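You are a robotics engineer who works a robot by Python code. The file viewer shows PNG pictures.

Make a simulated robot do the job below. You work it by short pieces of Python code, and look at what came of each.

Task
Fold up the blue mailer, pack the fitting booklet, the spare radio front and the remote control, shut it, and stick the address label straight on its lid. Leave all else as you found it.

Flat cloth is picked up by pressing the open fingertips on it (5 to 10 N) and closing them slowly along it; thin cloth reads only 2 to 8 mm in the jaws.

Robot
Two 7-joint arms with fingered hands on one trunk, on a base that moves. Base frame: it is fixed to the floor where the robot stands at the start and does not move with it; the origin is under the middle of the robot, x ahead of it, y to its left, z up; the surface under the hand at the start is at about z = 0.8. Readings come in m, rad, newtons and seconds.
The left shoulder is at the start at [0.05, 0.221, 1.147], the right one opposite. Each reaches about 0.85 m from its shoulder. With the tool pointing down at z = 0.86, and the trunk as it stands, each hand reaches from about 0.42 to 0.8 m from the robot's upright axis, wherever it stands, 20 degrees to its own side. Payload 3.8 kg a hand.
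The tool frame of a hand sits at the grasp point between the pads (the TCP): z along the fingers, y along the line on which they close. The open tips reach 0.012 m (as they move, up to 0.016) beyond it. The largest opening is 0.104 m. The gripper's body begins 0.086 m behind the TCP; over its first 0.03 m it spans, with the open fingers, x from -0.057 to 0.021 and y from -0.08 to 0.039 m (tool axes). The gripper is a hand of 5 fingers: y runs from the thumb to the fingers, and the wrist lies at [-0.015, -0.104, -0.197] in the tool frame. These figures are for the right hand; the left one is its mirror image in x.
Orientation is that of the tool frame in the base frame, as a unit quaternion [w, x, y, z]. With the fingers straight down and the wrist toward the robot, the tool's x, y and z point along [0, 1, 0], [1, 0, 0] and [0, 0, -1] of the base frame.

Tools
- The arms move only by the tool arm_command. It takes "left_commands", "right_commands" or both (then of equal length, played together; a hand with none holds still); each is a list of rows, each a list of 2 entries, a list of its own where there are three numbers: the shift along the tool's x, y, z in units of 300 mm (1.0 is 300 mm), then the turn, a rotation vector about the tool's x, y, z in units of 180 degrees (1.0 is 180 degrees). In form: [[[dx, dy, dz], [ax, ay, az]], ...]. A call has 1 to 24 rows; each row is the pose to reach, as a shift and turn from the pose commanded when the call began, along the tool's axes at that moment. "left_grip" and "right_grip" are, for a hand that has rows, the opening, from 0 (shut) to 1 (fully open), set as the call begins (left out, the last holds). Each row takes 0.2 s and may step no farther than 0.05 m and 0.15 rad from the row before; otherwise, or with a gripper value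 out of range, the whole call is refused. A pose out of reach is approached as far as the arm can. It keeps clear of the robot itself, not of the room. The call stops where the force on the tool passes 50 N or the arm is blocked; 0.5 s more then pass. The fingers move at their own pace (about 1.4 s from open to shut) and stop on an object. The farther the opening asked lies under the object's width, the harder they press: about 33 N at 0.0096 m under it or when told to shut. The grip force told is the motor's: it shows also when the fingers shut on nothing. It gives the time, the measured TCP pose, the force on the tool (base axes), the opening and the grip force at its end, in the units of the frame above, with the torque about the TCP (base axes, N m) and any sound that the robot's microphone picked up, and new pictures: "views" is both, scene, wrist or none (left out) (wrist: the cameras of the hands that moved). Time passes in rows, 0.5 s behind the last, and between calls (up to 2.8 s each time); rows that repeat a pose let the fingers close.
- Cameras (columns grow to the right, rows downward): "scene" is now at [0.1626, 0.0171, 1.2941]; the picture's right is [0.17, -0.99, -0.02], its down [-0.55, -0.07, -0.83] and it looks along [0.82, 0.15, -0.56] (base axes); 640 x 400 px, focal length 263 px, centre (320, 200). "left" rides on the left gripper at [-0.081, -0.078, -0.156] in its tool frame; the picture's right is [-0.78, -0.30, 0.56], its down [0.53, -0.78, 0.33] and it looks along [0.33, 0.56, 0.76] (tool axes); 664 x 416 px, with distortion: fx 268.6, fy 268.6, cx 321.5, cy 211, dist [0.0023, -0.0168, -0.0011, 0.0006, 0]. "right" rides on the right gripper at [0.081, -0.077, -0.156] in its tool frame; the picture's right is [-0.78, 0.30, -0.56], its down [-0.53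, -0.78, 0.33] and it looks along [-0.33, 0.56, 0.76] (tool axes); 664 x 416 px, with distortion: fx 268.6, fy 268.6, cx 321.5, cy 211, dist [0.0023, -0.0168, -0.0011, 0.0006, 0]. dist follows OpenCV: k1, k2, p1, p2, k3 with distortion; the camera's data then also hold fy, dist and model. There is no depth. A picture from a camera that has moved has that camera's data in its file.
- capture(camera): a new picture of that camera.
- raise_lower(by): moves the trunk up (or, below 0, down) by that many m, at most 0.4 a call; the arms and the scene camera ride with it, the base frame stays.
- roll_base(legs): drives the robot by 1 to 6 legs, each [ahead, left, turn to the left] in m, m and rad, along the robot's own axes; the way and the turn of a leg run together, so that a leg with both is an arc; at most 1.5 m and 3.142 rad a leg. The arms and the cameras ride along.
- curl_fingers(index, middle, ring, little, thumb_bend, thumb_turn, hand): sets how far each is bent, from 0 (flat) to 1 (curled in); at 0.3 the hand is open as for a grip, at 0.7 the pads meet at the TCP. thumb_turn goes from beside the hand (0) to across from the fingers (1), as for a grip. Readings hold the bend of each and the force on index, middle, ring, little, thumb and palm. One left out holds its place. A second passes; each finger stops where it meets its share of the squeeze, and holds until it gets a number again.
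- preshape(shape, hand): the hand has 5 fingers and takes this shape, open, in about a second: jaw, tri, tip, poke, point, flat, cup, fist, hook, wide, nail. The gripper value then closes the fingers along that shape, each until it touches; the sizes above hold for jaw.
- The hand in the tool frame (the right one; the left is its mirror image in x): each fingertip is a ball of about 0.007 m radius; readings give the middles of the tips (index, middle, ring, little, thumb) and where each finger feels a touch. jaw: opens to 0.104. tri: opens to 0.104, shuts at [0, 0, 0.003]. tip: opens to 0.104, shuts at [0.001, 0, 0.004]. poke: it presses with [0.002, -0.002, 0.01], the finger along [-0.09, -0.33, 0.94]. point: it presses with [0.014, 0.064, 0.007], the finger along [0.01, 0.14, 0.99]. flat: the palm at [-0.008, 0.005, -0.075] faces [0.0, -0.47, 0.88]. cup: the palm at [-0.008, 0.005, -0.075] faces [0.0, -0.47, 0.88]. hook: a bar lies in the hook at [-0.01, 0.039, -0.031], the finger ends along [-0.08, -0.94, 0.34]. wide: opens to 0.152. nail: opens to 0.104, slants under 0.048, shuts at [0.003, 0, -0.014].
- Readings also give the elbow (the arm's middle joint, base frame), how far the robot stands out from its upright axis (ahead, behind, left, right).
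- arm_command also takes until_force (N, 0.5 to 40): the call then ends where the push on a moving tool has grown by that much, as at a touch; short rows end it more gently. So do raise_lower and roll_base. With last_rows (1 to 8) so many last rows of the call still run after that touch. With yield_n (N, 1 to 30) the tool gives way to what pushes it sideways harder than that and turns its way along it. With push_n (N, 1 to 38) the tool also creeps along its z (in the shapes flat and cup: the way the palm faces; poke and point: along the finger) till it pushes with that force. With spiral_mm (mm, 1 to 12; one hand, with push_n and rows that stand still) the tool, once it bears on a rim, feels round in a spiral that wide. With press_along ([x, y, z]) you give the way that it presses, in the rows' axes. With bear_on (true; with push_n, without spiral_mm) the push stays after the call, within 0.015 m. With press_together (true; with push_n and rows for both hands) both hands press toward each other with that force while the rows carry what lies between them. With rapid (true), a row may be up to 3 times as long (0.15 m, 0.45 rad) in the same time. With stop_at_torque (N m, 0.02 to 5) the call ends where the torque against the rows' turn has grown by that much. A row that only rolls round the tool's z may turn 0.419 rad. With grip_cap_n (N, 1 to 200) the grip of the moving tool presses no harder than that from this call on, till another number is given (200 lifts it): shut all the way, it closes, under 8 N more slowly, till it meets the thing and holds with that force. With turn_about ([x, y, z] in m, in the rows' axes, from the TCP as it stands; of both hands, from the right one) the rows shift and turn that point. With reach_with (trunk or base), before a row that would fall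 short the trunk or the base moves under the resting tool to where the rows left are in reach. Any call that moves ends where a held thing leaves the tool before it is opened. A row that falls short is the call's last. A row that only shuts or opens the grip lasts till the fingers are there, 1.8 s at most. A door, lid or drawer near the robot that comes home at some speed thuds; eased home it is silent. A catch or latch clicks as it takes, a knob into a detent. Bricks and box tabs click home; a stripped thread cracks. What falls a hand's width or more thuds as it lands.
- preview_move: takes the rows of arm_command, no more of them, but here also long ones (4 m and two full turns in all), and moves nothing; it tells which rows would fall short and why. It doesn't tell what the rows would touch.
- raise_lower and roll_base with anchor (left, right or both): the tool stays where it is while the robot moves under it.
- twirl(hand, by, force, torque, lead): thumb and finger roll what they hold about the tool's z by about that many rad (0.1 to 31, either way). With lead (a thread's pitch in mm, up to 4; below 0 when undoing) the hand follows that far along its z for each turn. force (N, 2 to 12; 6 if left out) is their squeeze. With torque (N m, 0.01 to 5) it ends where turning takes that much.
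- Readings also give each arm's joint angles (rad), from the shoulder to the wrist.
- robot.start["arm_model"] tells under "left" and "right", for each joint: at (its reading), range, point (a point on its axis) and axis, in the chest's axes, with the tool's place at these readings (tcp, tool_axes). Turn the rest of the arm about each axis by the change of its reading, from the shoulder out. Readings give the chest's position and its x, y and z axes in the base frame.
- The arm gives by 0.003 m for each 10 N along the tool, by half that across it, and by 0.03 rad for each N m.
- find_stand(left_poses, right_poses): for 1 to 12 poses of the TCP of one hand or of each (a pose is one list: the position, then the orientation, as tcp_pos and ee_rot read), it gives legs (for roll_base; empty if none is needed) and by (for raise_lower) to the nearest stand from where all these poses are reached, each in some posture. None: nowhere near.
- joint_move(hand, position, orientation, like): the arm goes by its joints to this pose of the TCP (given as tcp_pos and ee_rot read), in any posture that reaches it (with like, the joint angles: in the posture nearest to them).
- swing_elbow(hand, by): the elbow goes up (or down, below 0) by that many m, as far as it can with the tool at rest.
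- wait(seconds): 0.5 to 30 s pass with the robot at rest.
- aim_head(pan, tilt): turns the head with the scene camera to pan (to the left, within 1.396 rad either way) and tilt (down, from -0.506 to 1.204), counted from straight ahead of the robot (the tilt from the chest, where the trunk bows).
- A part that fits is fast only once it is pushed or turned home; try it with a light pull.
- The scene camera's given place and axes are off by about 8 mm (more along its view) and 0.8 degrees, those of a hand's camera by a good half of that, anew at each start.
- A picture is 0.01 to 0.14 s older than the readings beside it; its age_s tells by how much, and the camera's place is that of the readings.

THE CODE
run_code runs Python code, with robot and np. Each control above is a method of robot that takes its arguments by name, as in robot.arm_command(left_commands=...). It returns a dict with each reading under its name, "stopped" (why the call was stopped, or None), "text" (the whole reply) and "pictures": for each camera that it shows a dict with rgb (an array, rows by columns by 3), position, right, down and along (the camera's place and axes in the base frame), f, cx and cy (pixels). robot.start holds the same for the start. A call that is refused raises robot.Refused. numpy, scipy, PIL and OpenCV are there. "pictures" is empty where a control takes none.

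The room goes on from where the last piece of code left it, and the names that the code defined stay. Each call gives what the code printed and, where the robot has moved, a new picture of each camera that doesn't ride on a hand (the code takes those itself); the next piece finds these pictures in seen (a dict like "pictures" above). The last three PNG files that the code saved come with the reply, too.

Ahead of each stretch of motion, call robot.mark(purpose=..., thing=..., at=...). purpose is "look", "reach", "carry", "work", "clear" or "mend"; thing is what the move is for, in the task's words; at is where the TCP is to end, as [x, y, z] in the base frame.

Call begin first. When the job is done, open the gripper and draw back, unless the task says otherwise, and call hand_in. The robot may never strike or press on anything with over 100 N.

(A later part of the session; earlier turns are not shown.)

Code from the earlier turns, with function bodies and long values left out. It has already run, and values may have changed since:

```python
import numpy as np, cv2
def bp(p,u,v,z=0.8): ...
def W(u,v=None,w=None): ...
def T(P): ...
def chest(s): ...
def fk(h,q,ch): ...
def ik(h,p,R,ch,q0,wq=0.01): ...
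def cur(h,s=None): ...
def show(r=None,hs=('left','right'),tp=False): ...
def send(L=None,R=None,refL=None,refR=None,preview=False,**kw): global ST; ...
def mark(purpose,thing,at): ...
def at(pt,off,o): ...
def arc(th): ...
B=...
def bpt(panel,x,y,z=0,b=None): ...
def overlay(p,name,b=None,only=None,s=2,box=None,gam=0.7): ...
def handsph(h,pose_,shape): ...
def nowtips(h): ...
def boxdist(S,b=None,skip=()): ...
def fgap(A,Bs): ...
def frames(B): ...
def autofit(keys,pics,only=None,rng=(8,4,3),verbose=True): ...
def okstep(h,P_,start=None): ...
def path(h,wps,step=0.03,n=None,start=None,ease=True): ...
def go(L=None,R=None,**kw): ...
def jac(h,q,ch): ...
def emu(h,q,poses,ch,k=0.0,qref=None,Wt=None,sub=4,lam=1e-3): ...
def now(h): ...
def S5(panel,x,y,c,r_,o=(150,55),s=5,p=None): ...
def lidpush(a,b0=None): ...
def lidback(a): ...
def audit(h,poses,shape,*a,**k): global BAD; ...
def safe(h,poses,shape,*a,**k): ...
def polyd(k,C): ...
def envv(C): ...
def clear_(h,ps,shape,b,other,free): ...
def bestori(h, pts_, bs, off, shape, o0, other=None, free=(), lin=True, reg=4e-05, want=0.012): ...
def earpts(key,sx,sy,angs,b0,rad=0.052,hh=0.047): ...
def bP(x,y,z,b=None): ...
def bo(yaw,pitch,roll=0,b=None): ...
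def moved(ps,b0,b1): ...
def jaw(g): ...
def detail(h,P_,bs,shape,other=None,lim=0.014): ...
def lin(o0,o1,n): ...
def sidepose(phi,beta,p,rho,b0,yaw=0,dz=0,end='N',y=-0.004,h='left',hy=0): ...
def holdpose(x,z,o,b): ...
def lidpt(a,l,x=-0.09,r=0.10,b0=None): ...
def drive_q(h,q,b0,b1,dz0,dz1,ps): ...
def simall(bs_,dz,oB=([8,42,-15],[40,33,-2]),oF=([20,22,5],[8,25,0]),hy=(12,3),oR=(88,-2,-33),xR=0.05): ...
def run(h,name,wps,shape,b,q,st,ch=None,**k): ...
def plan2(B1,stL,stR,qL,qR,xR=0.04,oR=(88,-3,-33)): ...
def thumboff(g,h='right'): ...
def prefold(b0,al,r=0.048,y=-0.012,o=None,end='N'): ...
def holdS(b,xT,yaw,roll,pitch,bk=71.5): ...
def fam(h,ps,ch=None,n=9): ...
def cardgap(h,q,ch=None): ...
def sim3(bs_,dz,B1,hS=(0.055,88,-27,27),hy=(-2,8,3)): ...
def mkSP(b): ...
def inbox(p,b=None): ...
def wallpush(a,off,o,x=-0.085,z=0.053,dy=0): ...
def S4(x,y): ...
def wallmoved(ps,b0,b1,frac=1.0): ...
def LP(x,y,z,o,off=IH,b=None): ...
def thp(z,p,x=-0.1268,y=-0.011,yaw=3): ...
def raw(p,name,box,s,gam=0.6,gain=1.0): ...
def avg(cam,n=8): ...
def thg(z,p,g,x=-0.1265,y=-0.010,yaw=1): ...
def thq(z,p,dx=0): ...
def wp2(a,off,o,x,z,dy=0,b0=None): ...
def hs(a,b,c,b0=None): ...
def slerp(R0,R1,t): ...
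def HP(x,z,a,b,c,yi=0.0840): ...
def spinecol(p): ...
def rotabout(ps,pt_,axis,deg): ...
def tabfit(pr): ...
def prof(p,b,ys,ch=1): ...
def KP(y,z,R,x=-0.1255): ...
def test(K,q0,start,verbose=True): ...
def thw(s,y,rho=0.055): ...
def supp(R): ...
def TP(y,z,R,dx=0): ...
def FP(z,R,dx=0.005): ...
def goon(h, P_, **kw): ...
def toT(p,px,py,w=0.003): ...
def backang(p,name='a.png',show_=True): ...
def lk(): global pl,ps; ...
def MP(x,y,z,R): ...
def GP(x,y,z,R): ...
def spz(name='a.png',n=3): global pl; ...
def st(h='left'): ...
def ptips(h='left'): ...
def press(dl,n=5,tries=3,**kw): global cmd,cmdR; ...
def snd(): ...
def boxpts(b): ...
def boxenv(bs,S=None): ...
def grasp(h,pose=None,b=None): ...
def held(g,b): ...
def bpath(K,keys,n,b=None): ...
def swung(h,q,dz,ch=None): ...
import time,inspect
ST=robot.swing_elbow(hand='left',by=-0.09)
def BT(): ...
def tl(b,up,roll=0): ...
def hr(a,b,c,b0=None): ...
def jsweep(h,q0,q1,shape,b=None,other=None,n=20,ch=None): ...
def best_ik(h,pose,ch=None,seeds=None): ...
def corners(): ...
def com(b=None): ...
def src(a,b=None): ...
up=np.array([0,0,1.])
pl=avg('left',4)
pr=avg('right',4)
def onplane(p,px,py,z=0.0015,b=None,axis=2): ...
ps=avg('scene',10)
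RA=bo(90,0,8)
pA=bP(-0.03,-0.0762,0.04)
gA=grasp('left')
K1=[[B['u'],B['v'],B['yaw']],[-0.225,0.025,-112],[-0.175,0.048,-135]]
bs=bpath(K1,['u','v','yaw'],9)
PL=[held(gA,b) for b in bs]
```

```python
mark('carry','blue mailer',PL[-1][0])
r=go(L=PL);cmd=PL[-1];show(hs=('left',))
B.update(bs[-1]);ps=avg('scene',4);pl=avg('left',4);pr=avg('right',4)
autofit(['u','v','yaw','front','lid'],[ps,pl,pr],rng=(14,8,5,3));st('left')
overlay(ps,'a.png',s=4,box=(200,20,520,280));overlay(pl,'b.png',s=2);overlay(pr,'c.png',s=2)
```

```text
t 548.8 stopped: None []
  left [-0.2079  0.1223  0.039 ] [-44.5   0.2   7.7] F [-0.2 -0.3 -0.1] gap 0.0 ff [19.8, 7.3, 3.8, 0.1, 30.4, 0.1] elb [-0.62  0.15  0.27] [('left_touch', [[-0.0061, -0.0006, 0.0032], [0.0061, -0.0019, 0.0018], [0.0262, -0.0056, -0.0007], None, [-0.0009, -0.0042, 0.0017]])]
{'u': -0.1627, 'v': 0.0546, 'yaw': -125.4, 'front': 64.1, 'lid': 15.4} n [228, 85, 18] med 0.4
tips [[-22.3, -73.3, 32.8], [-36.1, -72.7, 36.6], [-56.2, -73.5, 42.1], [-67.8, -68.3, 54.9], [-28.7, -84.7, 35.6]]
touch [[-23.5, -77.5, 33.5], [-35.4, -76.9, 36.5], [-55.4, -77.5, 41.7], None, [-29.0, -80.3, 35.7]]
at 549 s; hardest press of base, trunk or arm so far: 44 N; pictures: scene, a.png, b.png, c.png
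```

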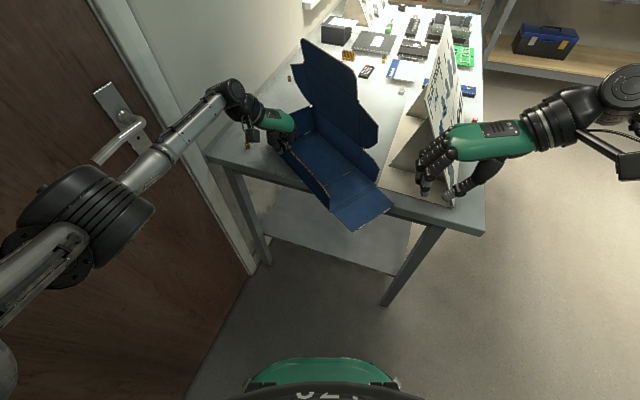

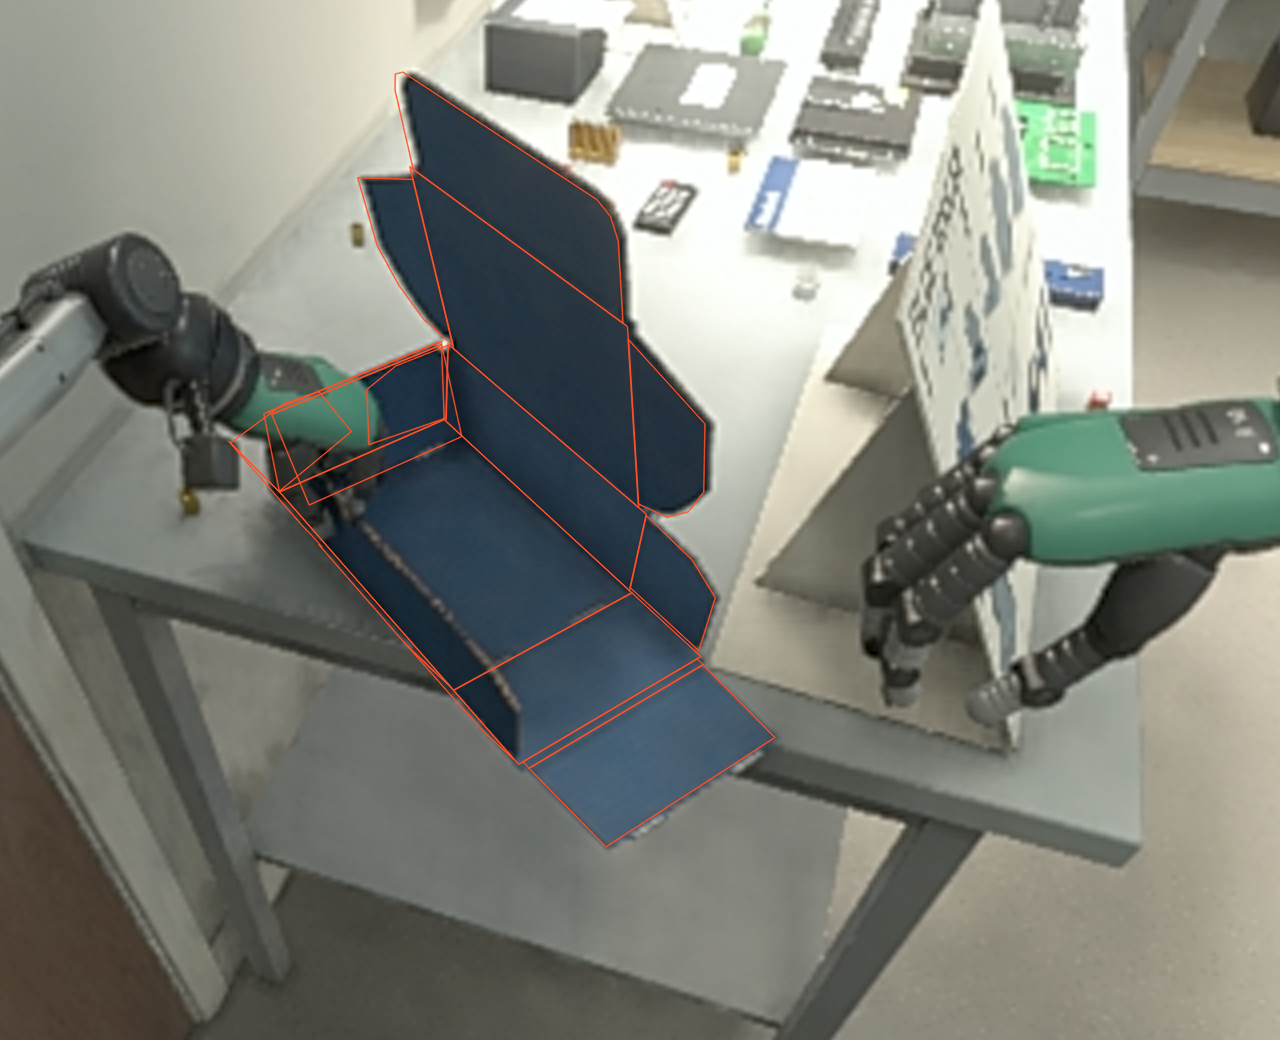

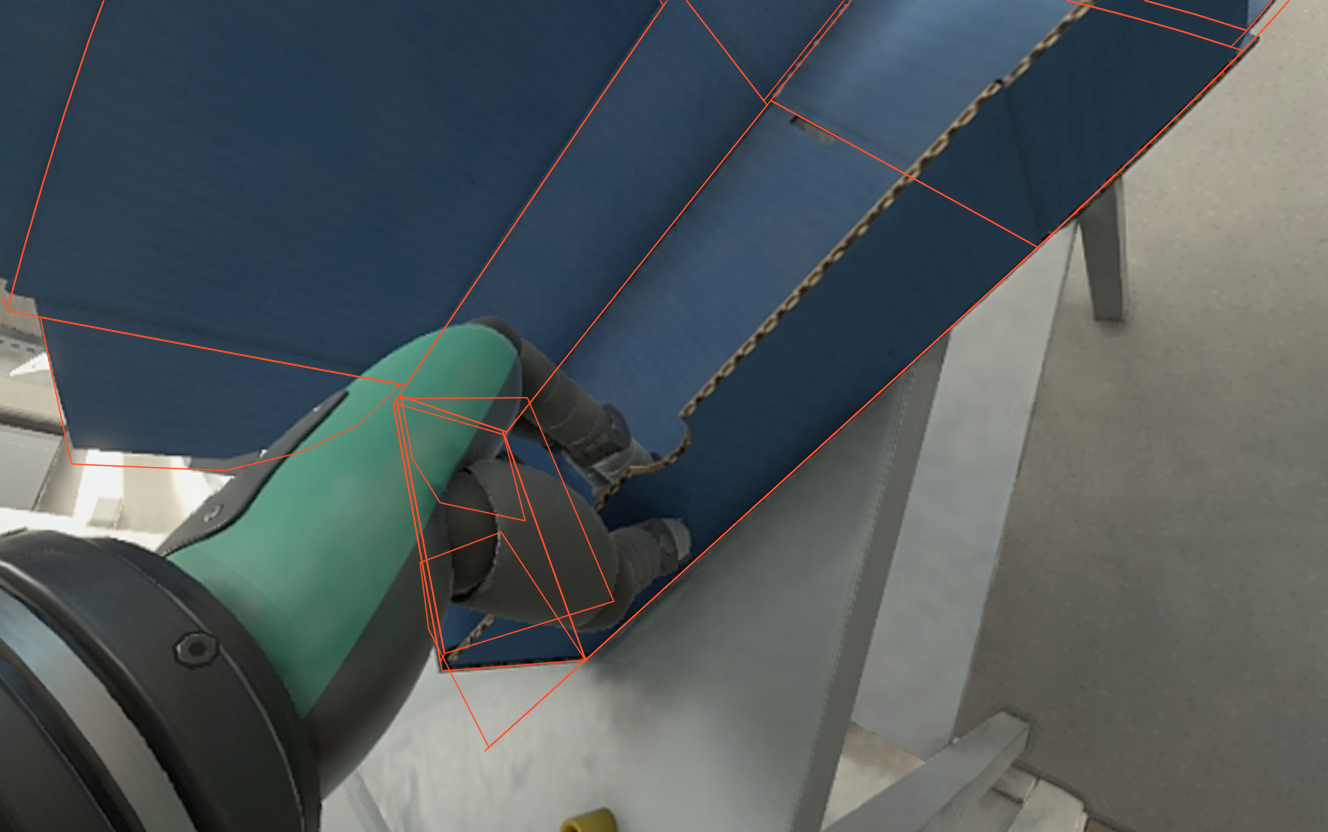

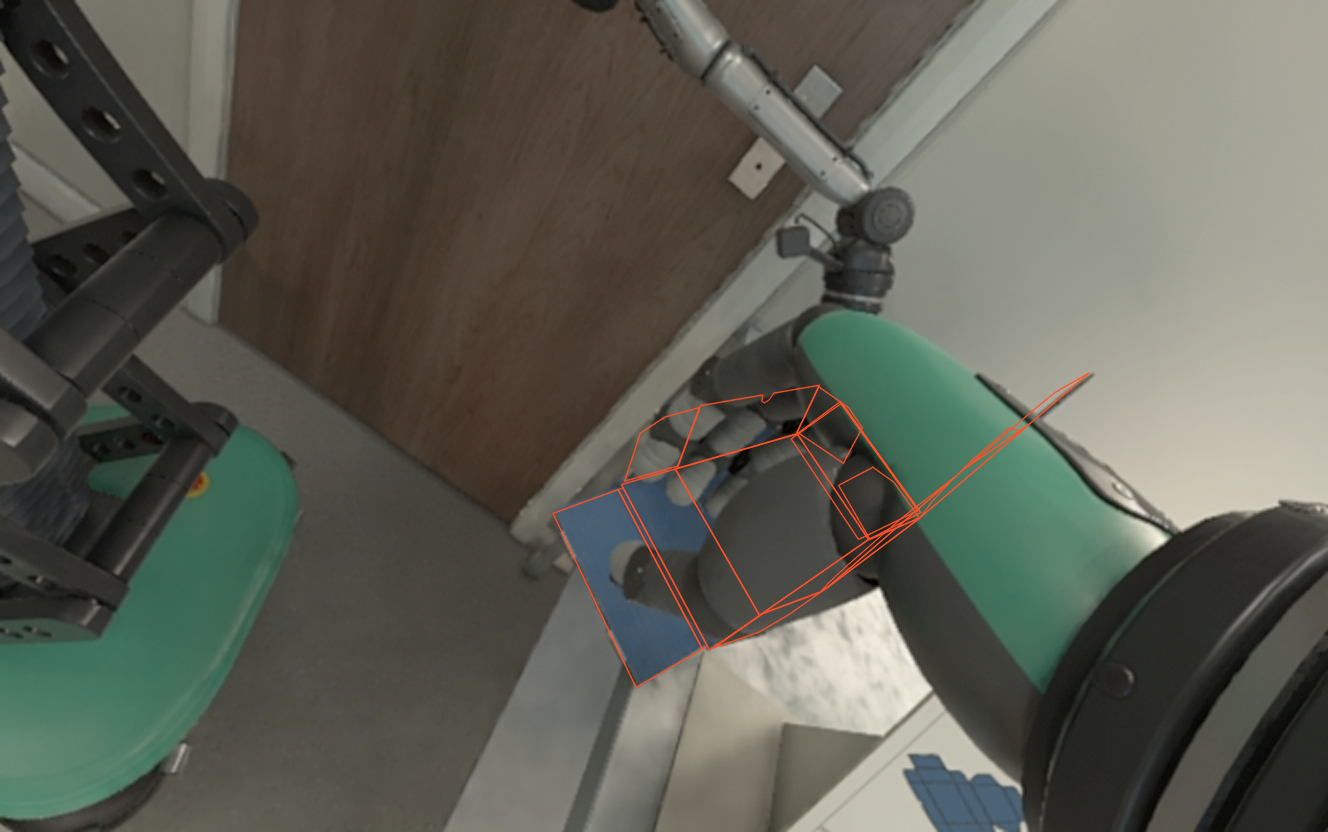

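```python
B['front']=85
# front wall angle from its top edge in the left picture
print([(onplane(pl,px/2,py/2,0.069)*1000).round(1).tolist() for px,py in [(1000,83),(900,183),(800,290),(700,398)]],inbox(T(pl['position'])).round(3))
def jrows(h,q0,q1,n,ch=None):
    ch=ch or chest(ST);a0,A0,_,_=fk(h,q0,ch);pc,Rc=cur(h);out=[]
    for t in np.arange(1,n+1)/n:
        a,A,_,_=fk(h,q0+(q1-q0)*t,ch);out.append((T(a),BT().T@A))
    return out
qn=np.array(ST['right_joint angles']);ch=chest(ST)
A0=(bP(0.15,-0.03,0.175),hr(40,0,0))
for seed in ([0.6,0.6,-1.0,2.0,-0.5,-1.3,2.2],[0.7,1.0,-1.0,2.0,-0.9,-1.0,2.4],[0.9,1.0,-1.3,2.0,-0.3,-1.2,2.4]):
    q1,e1,e2=ik('right',W(A0[0]),BT()@A0[1],ch,np.array(seed));print(q1.round(2),round(e1,4),T(fk('right',q1,ch)[2][3]).round(2))
    tc=jsweep('right',qn,q1,jaw(1.0),B,now('left'));print([(inbox(t)*100).round().astype(int).tolist() for t in tc[::4]])
```

```text
[[119.3, -74.4, 69.0], [92.5, -73.2, 69.0], [60.3, -73.4, 69.0], [22.0, -73.9, 69.0]] [ 0.058 -0.164  0.184]
[ 0.62  0.38 -0.9   2.01 -0.24 -1.54  2.17] 0.0 [-0.51 -0.43  0.18]
{'front': (0.1, 'thumbtip', np.float64(1.0)), 'back': (0.104, 'f2tip', np.float64(1.0)), 'lid': (0.012, 'f1tip', np.float64(0.9)), 'tuck': (0.008, 'f0tip', np.float64(0.9)), 'eFF': (0.099, 'thumbtip', np.float64(1.0)), 'eBF': (0.094, 'f2tip', np.float64(1.0)), 'wF': (-0.0, 'f2', np.float64(0.95)), 'card': (0.039, 'mcp', np.float64(0.75)), 'other': (0.087, 'thumbtip', 'cam', np.float64(1.0))}
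[[37, 0, 20], [25, -4, 26], [17, -3, 31], [13, 0, 31], [12, 1, 26], [15, -3, 17]]
[ 0.67  0.41 -0.95  2.01 -0.21 -1.56  2.22] 0.0 [-0.5  -0.43  0.19]
{'front': (0.1, 'thumbtip', np.float64(1.0)), 'back': (0.104, 'f2tip', np.float64(1.0)), 'lid': (0.01, 'f1tip', np.float64(0.9)), 'tuck': (0.007, 'f0tip', np.float64(0.9)), 'eFF': (0.099, 'thumbtip', np.float64(1.0)), 'eBF': (0.094, 'f2tip', np.float64(1.0)), 'wF': (-0.001, 'f2tip', np.float64(0.9)), 'card': (0.04, 'mcp', np.float64(0.7)), 'other': (0.087, 'thumbtip', 'cam', np.float64(1.0))}
[[37, 0, 20], [25, -4, 26], [17, -3, 31], [13, 0, 31], [12, 1, 25], [15, -3, 17]]
[ 0.93  0.54 -1.2   2.01 -0.03 -1.58  2.45] 0.0 [-0.45 -0.45  0.24]
{'front': (0.1, 'thumbtip', np.float64(1.0)), 'back': (0.104, 'f2tip', np.float64(1.0)), 'lid': (0.004, 'f0tip', np.float64(0.9)), 'tuck': (-0.003, 'f0tip', np.float64(0.85)), 'eFF': (0.099, 'thumbtip', np.float64(1.0)), 'eBF': (0.094, 'f2tip', np.float64(1.0)), 'wF': (-0.005, 'f2tip', np.float64(0.9)), 'card': (0.05, 'mcp', np.float64(0.7)), 'other': (0.086, 'thumbtip', 'cam', np.float64(0.95))}
[[37, 0, 20], [25, -4, 26], [17, -4, 31], [12, -1, 31], [11, 0, 25], [15, -3, 17]]
at 549 s; hardest press of base, trunk or arm so far: 44 N; pictures: none, as the robot has not moved
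```

```python
B['front']=90
A0=(bP(0.175,-0.045,0.185),hr(40,0,0));q1=ik('right',W(A0[0]),BT()@A0[1],ch,np.array([0.62,0.45,-0.95,2.0,-0.4,-1.4,2.2]))[0];print(q1.round(2))
def jpath(h,q0,q1,n,bump=np.zeros(3),ch=None):
    # joint interpolation, the first four joints shifted so that the TCP takes a bump
    ch=ch or chest(ST);w=np.ones(n);w[0]=w[-1]=0.6;out=[];Q=[]
    for t in np.cumsum(w)/w.sum():
        q=q0+(q1-q0)*t;tg=fk(h,q,ch)[0]+BT()@bump*np.sin(np.pi*t)
        for _ in range(5):
            p,R,J=jac(h,q,ch);q[:4]+=np.linalg.pinv(J[:3,:4])@(tg-p)
        a,A,_,_=fk(h,q,ch);out.append((T(a),BT().T@A));Q.append(q)
    return out,Q
Rb=frames(B)['base'][:3,:3];bx,by,bz=Rb.T
for n in range(18,30):
    PJ,QJ=jpath('right',qn,q1,n,Rb@np.array([0.025,-0.02,-0.03]))
    if okstep('right',PJ): break
print(n,[(inbox(p[0])*100).round().astype(int).tolist() for p in PJ[::3]])
S,q=audit('right',PJ,jaw(1.0),other=now('left'),lim=0.04)
print(np.round(emu('right',qn,PJ,ch)[::3],2))
r=send(R=PJ[:24],preview=True)
overlay(ps,'a.png',s=8,box=(260,110,400,240),only=['front','eFF','base'])
```

```text
[ 0.58  0.4  -0.9   2.12 -0.27 -1.62  2.16]
20 [[35, -1, 20], [27, -6, 24], [22, -7, 28], [18, -5, 30], [16, -3, 28], [15, -2, 24], [17, -4, 19]]
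right err 0.000 {'lid': (0.037, 'f1tip', 16), 'tuck': (0.025, 'f0tip', 15), 'wF': (0.013, 'f2tip', 17)} min|j6| 0.05 limit j4 0.35 q [ 0.7   0.47 -1.01  2.12 -0.18 -1.64  2.27]
[[ 0.62  1.27 -0.6   2.04 -1.04  1.03  2.24]
 [ 0.52  1.12 -0.57  2.08 -0.99  0.64  2.27]
 [ 0.49  1.   -0.62  2.13 -1.03  0.22  2.41]
 [ 0.7   1.   -0.95  2.16 -0.85 -0.33  2.47]
 [ 0.72  0.87 -1.02  2.16 -0.59 -0.75  2.37]
 [ 0.7   0.69 -1.02  2.15 -0.39 -1.16  2.31]
 [ 0.68  0.5  -1.    2.12 -0.22 -1.56  2.27]]
every row is in reach
right fingertips at the last pose, as now bent (base frame): [[0.418, 0.086, 0.988], [0.408, 0.082, 0.975], [0.395, 0.075, 0.964], [0.378, 0.067, 0.96], [0.398, 0.119, 0.984]]
at 549 s; hardest press of base, trunk or arm so far: 44 N; pictures: scene, a.png
```

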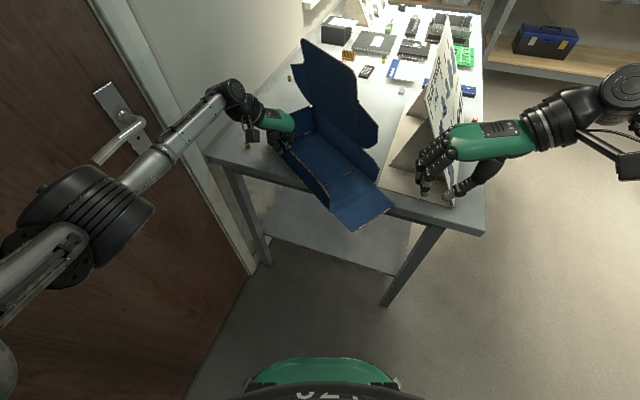

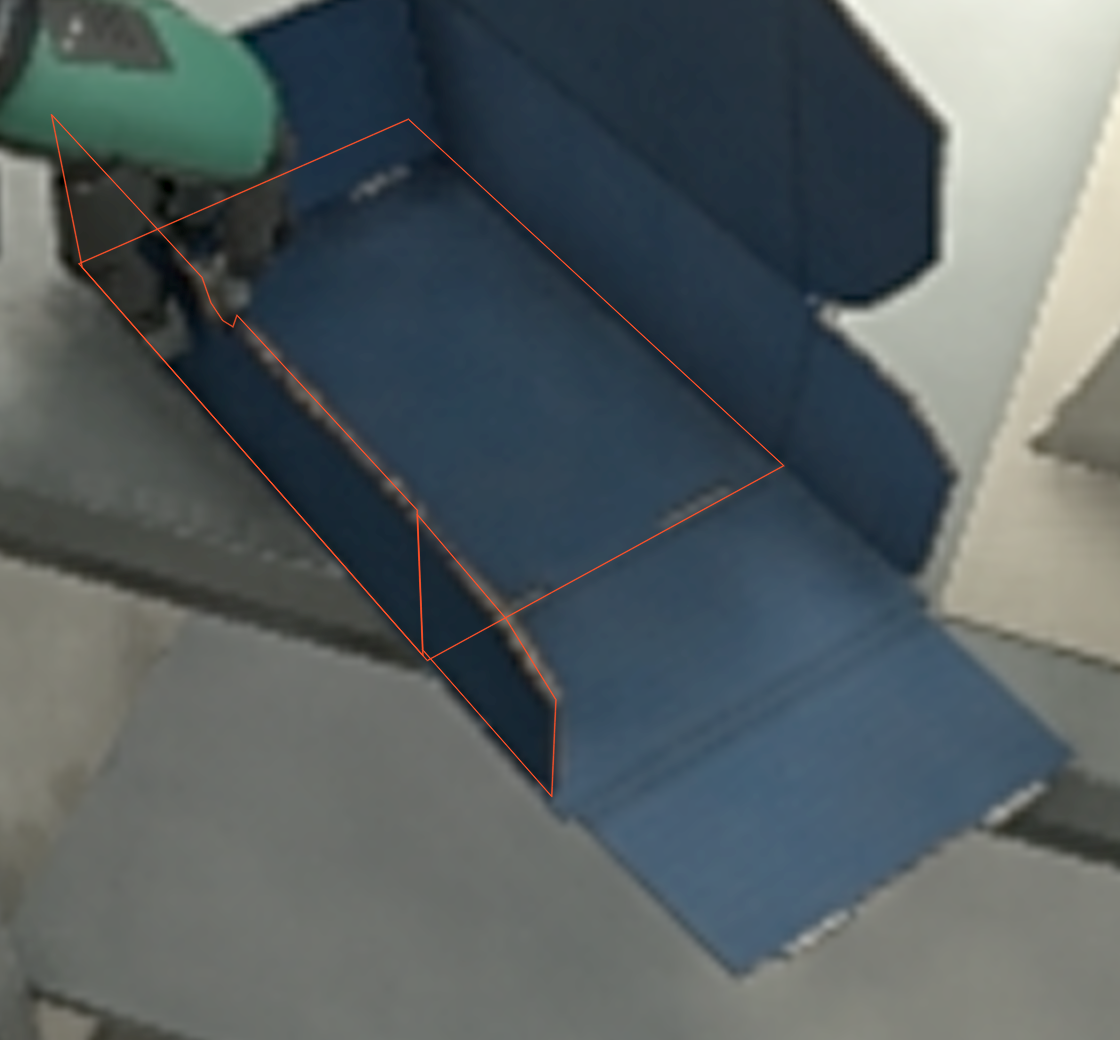

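```python
B['front']=89
cmdL=(cmd[0]-0.009*up-0.001*by,cmd[1])
PL=[(cmd[0]-0.009*up*min(1,(i+1)/6)-0.001*by*min(1,max(0,i-6)/4),cmd[1]) for i in range(len(PJ))]
mark('reach','blue mailer',PJ[-1][0])
r=send(L=PL,R=PJ,refL=cmd,right_grip=1.0);show();print(np.round(ST['right_joint angles'],2))
ps=avg('scene',4);pl=avg('left',4);pr=avg('right',4)
autofit(['u','v','yaw','lid'],[ps,pl,pr],rng=(5,3,2));st('left');st('right')
overlay(ps,'a.png',s=4,box=(200,20,520,280));overlay(pl,'b.png',s=2);overlay(pr,'c.png',s=2)
```

```text
t 553.8 stopped: None []
  left [-0.2078  0.1232  0.0389] [-44.5   0.6   8.1] F [-1.  -0.4 12. ] gap 0.0 ff [22.7, 3.3, 6.6, 0.0, 32.8, 0.0] elb [-0.61  0.15  0.28] [('left_touch', [[-0.007, 0.0002, 0.0035], [0.0103, -0.0025, 0.0031], [0.0269, -0.0055, 0.0005], None, [-0.0006, -0.0042, 0.0016]])]
  right [-0.2998 -0.0633  0.1835] [-35.6  -0.2  50.2] F [-0.4  0.  -1.4] gap 0.0972 ff [0.1, 0.1, 0.1, 0.0, 0.1, 0.0] elb [-0.5  -0.44  0.19] []
[ 0.65  0.46 -0.98  2.11 -0.21 -1.62  2.24]
{'u': -0.1626, 'v': 0.0561, 'yaw': -125.4, 'lid': 15.1} n [97, 56, 100] med 0.48
tips [[-22.8, -72.9, 31.5], [-39.1, -72.2, 36.3], [-55.4, -72.2, 41.3], [-67.3, -68.0, 55.1], [-29.4, -83.5, 34.9]]
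touch [[-22.1, -76.5, 32.9], [-39.4, -76.4, 35.8], [-55.7, -76.9, 40.7], None, [-28.8, -79.9, 35.7]]
tips [[170.8, 16.1, 184.1], [180.5, 16.5, 171.3], [193.7, 16.7, 159.4], [218.1, 12.7, 160.2], [175.0, -101.4, 180.5]]
touch []
at 563 s; hardest press of base, trunk or arm so far: 44 N; pictures: scene, a.png, b.png, c.png
```

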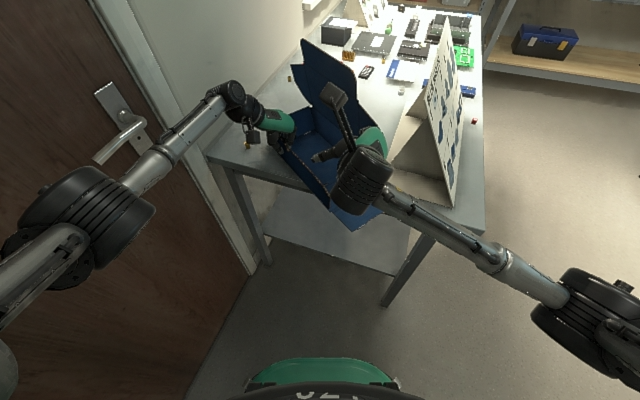

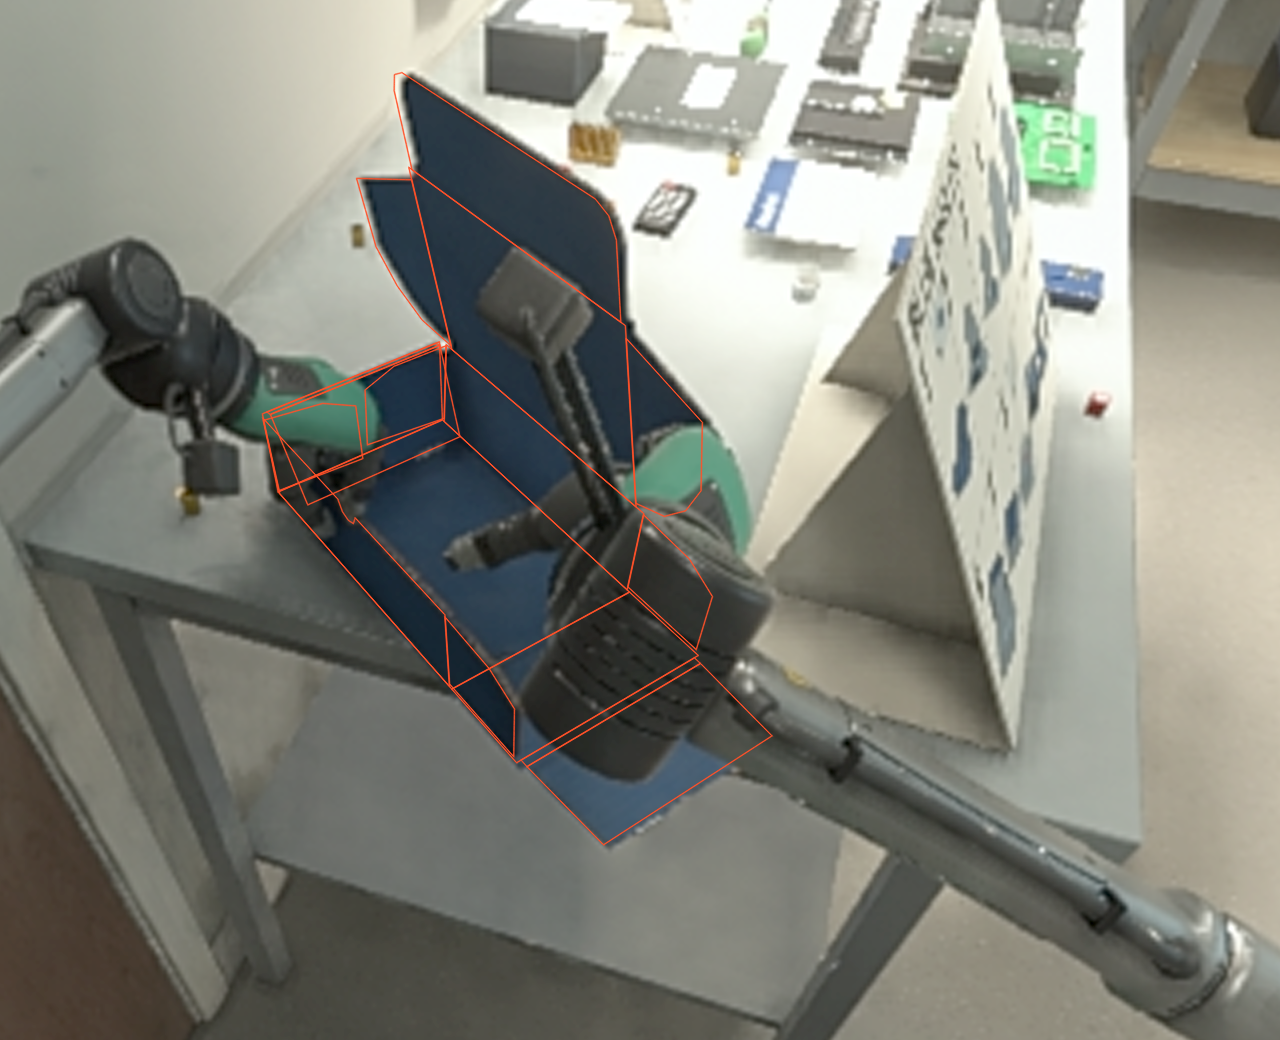

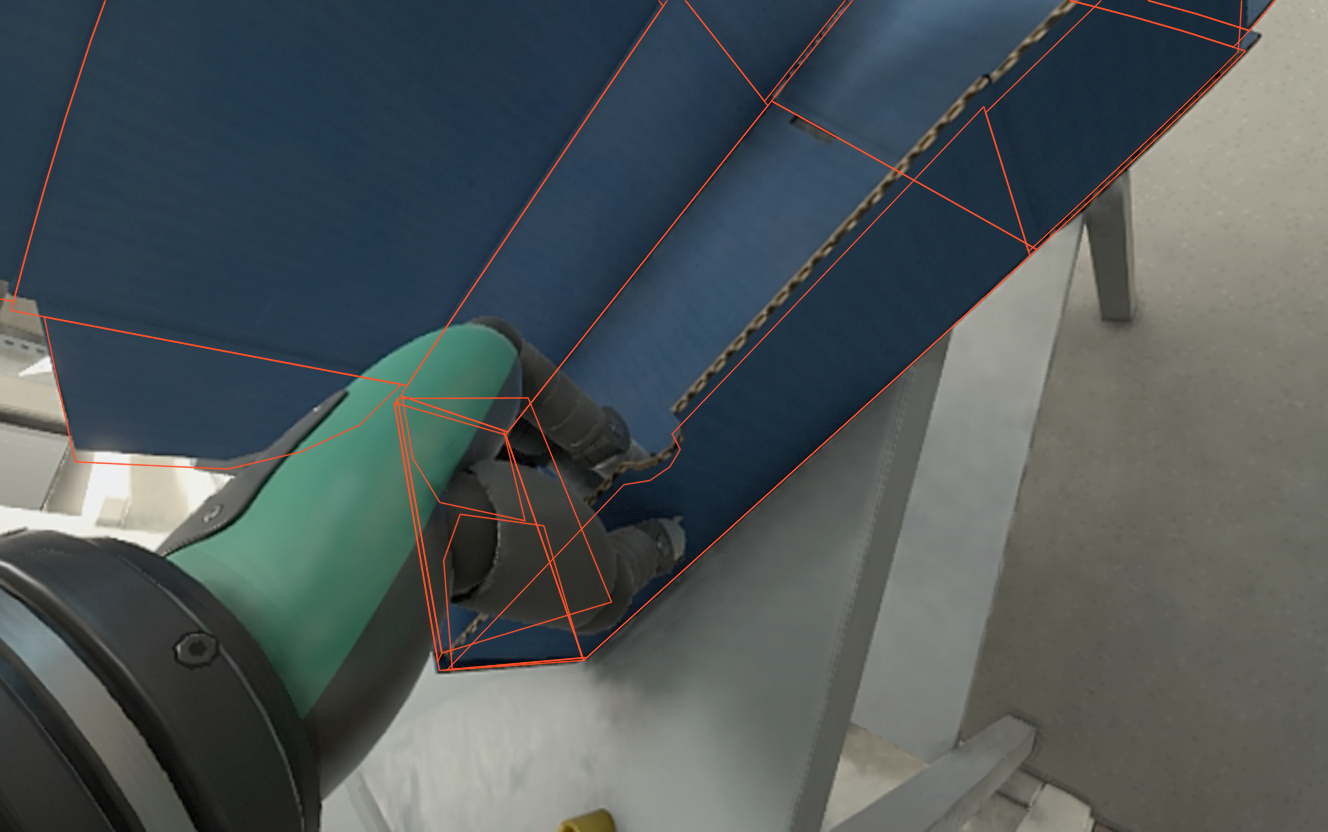

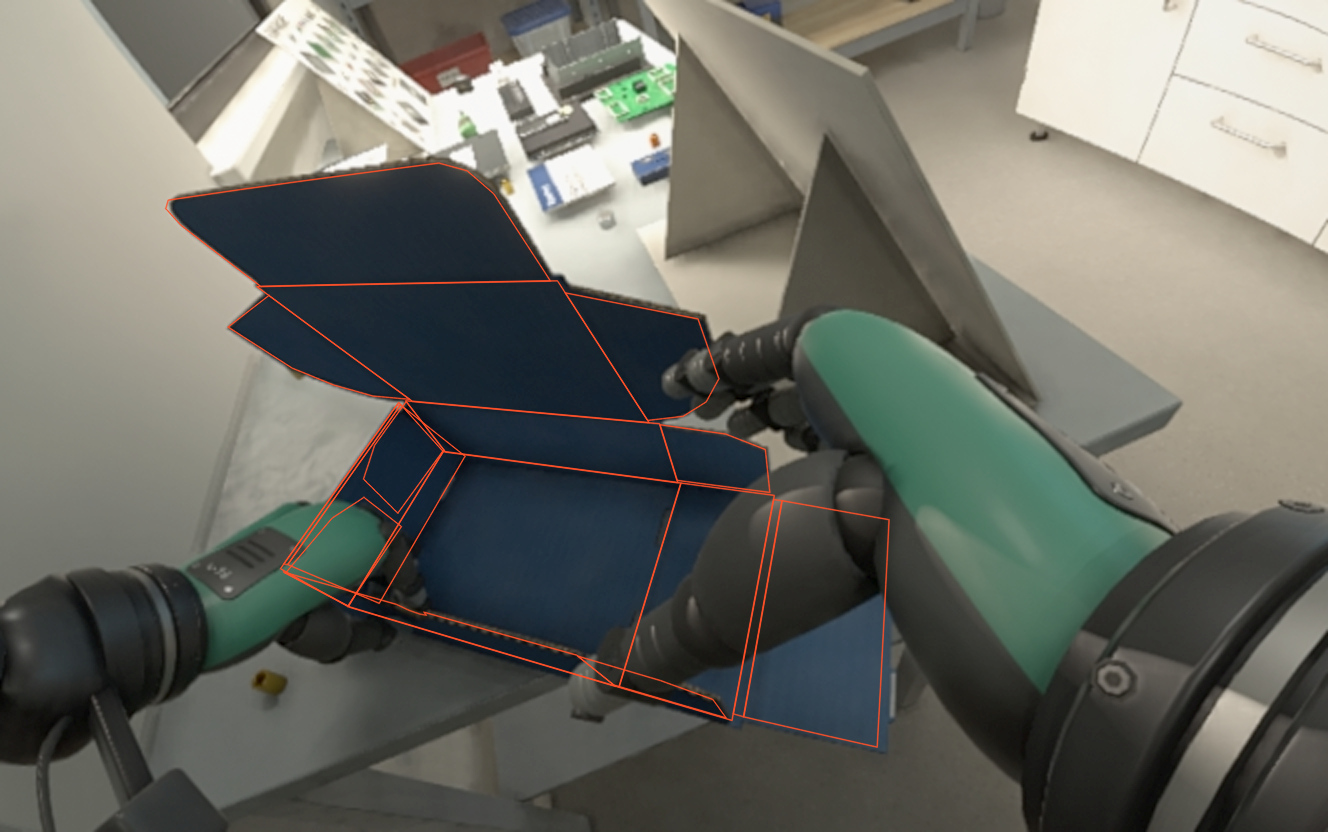

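```python
Rb=frames(B)['base'][:3,:3];bx,by,bz=Rb.T
J55=jaw(0.55);IXr=J55[0];THr=J55[4];RE=hr(42,0,0);oth=now('left')
def lidneed(pose,shape,back=84.5):
    S=handsph('right',pose,shape)
    for l in np.arange(20,-40,-1.):
        D=boxdist(S,dict(B,back=back,lid=l))
        d=min([v for k,v in D.items() if k in('lid','wF','tuck')],default=(1,''))
        if d[0]>=0: return l,d
for y in (-0.015,0.0,0.04,0.055,0.06): print(y,[ (l,boxdist(handsph('right',(bP(0.07,y,0.165),RE),J55),dict(B,back=84.5,lid=l)).get('lid')) for l in (15,-15,-20)])
def earp(key,sy,a,rad=0.046,hh=0.047,b=None): return bpt(key,0.1145+rad,sy*(0.075+hh),-0.0085,dict(b or B,**{key:a}))
bE=dict(B,back=86,lid=3)
angs=[0,20,42,65,88,108,126]
EB=[at(earp('eBF',1,a,b=bE),IXr,RE) for a in angs];EF=[at(earp('eFF',-1,a,b=bE),THr,RE) for a in angs]
for a,p in zip(angs,EB): print('B',a,(inbox(p[0])*1000).round(),{k:v for k,v in boxdist(handsph('right',p,J55),dict(bE,eBF=a)).items() if v[0]<0.012},fgap(handsph('right',p,J55),oth))
for a,p in zip(angs,EF): print('F',a,(inbox(p[0])*1000).round(),{k:v for k,v in boxdist(handsph('right',p,J55),dict(bE,eFF=a,eBF=max(a,80))).items() if v[0]<0.012},fgap(handsph('right',p,J55),oth))
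```

```text
-0.015 [(15, (0.013, 'f0')), (-15, None), (-20, None)]
0.0 [(15, (-0.002, 'f0')), (-15, (0.054, 'f2')), (-20, None)]
0.04 [(15, (-0.001, 'f2tip')), (-15, (0.017, 'f2')), (-20, (0.024, 'f2'))]
0.055 [(15, (0.013, 'f3tip')), (-15, (0.003, 'f2')), (-20, (0.011, 'f2'))]
0.06 [(15, (0.018, 'f3tip')), (-15, (-0.002, 'f2')), (-20, (0.006, 'f2'))]
B 0 [167.  51.  44.] {'eBF': (-0.0, 'f0tip')} (0.17, 'thumbtip', 'mcp')
B 20 [167.  35.  45.] {'eBF': (-0.0, 'f0tip')} (0.161, 'cam', 'cam')
B 42 [161.  18.  46.] {'eBF': (-0.0, 'f0tip')} (0.147, 'cam', 'cam')
B 65 [148.   4.  47.] {'eBF': (-0.0, 'f0tip')} (0.129, 'cam', 'cam')
B 88 [131.  -3.  48.] {'eFF': (0.011, 'thumb'), 'eBF': (0.0, 'f0tip')} (0.111, 'cam', 'cam')
B 108 [115.  -4.  48.] {'eFF': (0.009, 'thenar'), 'eBF': (0.0, 'f0tip')} (0.098, 'cam', 'cam')
B 126 [101.   0.  48.] {'eFF': (0.011, 'thenar'), 'eBF': (-0.0, 'f0tip')} (0.09, 'cam', 'cam')
F 0 [162. -47.  48.] {'eFF': (-0.001, 'thumbtip')} (0.122, 'cam', 'cam')
F 20 [162. -31.  49.] {'eFF': (-0.002, 'thumbtip')} (0.127, 'cam', 'cam')
F 42 [156. -15.  49.] {'eFF': (-0.001, 'thumbtip')} (0.128, 'cam', 'cam')
F 65 [143.  -1.  49.] {'eFF': (-0.001, 'thumbtip'), 'eBF': (0.006, 'f0tip')} (0.123, 'cam', 'cam')
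F 88 [126.   7.  49.] {'eFF': (-0.002, 'thumbtip'), 'eBF': (-0.004, 'f0tip')} (0.113, 'cam', 'cam')
F 108 [110.   7.  49.] {'eFF': (-0.002, 'thumbtip'), 'eBF': (-0.008, 'f0tip'), 'wF': (0.011, 'f0')} (0.101, 'cam', 'cam')
F 126 [96.  3. 49.] {'eFF': (-0.002, 'thumbtip'), 'eBF': (-0.005, 'f0tip')} (0.088, 'cam', 'cam')
at 563 s; hardest press of base, trunk or arm so far: 44 N; pictures: none, as the robot has not moved
```

```python
P1=path('right',[(bP(0.115,-0.028,0.172),RE),(bP(0.075,0.0,0.165),RE),(bP(0.07,0.063,0.163),RE)],step=0.026)
P1+=[P1[-1]]
P2=path('right',[(bP(0.085,0.02,0.16),RE),(bP(0.14,0.005,0.145),RE),(bP(0.205,0.02,0.10),RE),(bP(0.205,0.058,0.052),RE),(bP(0.185,0.060,0.045),RE)],step=0.032,start=P1[-1])
print(len(P1),len(P2))
S,q=audit('right',P1,J55,bs=dict(B,back=84.5,lid=-22),other=oth);assert not BAD
boxenv([dict(B,back=84.5,lid=-22)])
S,q=audit('right',P2[2:],J55,bs=dict(B,back=85,lid=8),other=oth,q0=q);assert not BAD
mark('work','blue mailer lid',P1[-1][0])
r=go(R=P1+P2,right_grip=0.55);show()
B.update(back=85,lid=3);ps=avg('scene',2);pl=avg('left',2);pr=avg('right',2)
autofit(['u','v','yaw','lid'],[ps,pl,pr],rng=(12,6,3));st('right')
overlay(ps,'a.png',s=4,box=(200,20,520,280));overlay(pl,'b.png',s=2);overlay(pr,'c.png',s=2)
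```

```text
9 10
right err 0.000 {'lid': (0.006, 'f2', 7), 'wF': (0.007, 'f2', 7)} min|j6| 1.28 limit j6 0.40 q [ 0.86  0.34 -0.9   1.55 -0.06 -1.28  2.13]
box {'rib': (0.038, 0), 'post': (0.055, 0), 'wall': (0.167, 0), 'handle': (0.275, 0), 'card': (0.078, 0)}
right err 0.000 {'lid': (0.014, 'f0', 0), 'eBF': (0.008, 'f0tip', 7), 'wF': (0.006, 'f0', 0)} min|j6| 1.15 limit j4 0.48 q [ 0.52  0.63 -0.95  1.8  -0.23 -1.15  2.37]
t 568.4 stopped: None []
  left [-0.2078  0.1229  0.0388] [-44.2   0.5   8.1] F [-0.4 -2.4 11.3] gap 0.0 ff [25.7, 3.9, 0.9, 0.0, 30.8, 0.0] elb [-0.61  0.15  0.28] [('left_touch', [[-0.007, 0.0009, 0.0039], [0.0101, -0.0022, 0.0028], [0.0254, -0.0039, -0.0012], None, [0.0014, -0.0028, 0.0032]])]
  right [-0.2231 -0.1293  0.0494] [-36.   -0.2  47.7] F [ 0.7 -0.3  0.6] gap 0.0568 ff [0.1, 0.0, 0.1, 0.0, 0.1, 0.0] elb [-0.52 -0.5   0.19] []
{'u': -0.1611, 'v': 0.058, 'yaw': -125.5, 'lid': -5.8} n [167, 63, 59] med 0.64
tips [[181.9, 93.4, 48.9], [193.5, 93.5, 36.5], [207.7, 95.2, 27.7], [226.1, 95.8, 25.0], [186.4, 22.3, 46.0]]
touch []
at 568 s; hardest press of base, trunk or arm so far: 44 N; pictures: scene, a.png, b.png, c.png
```

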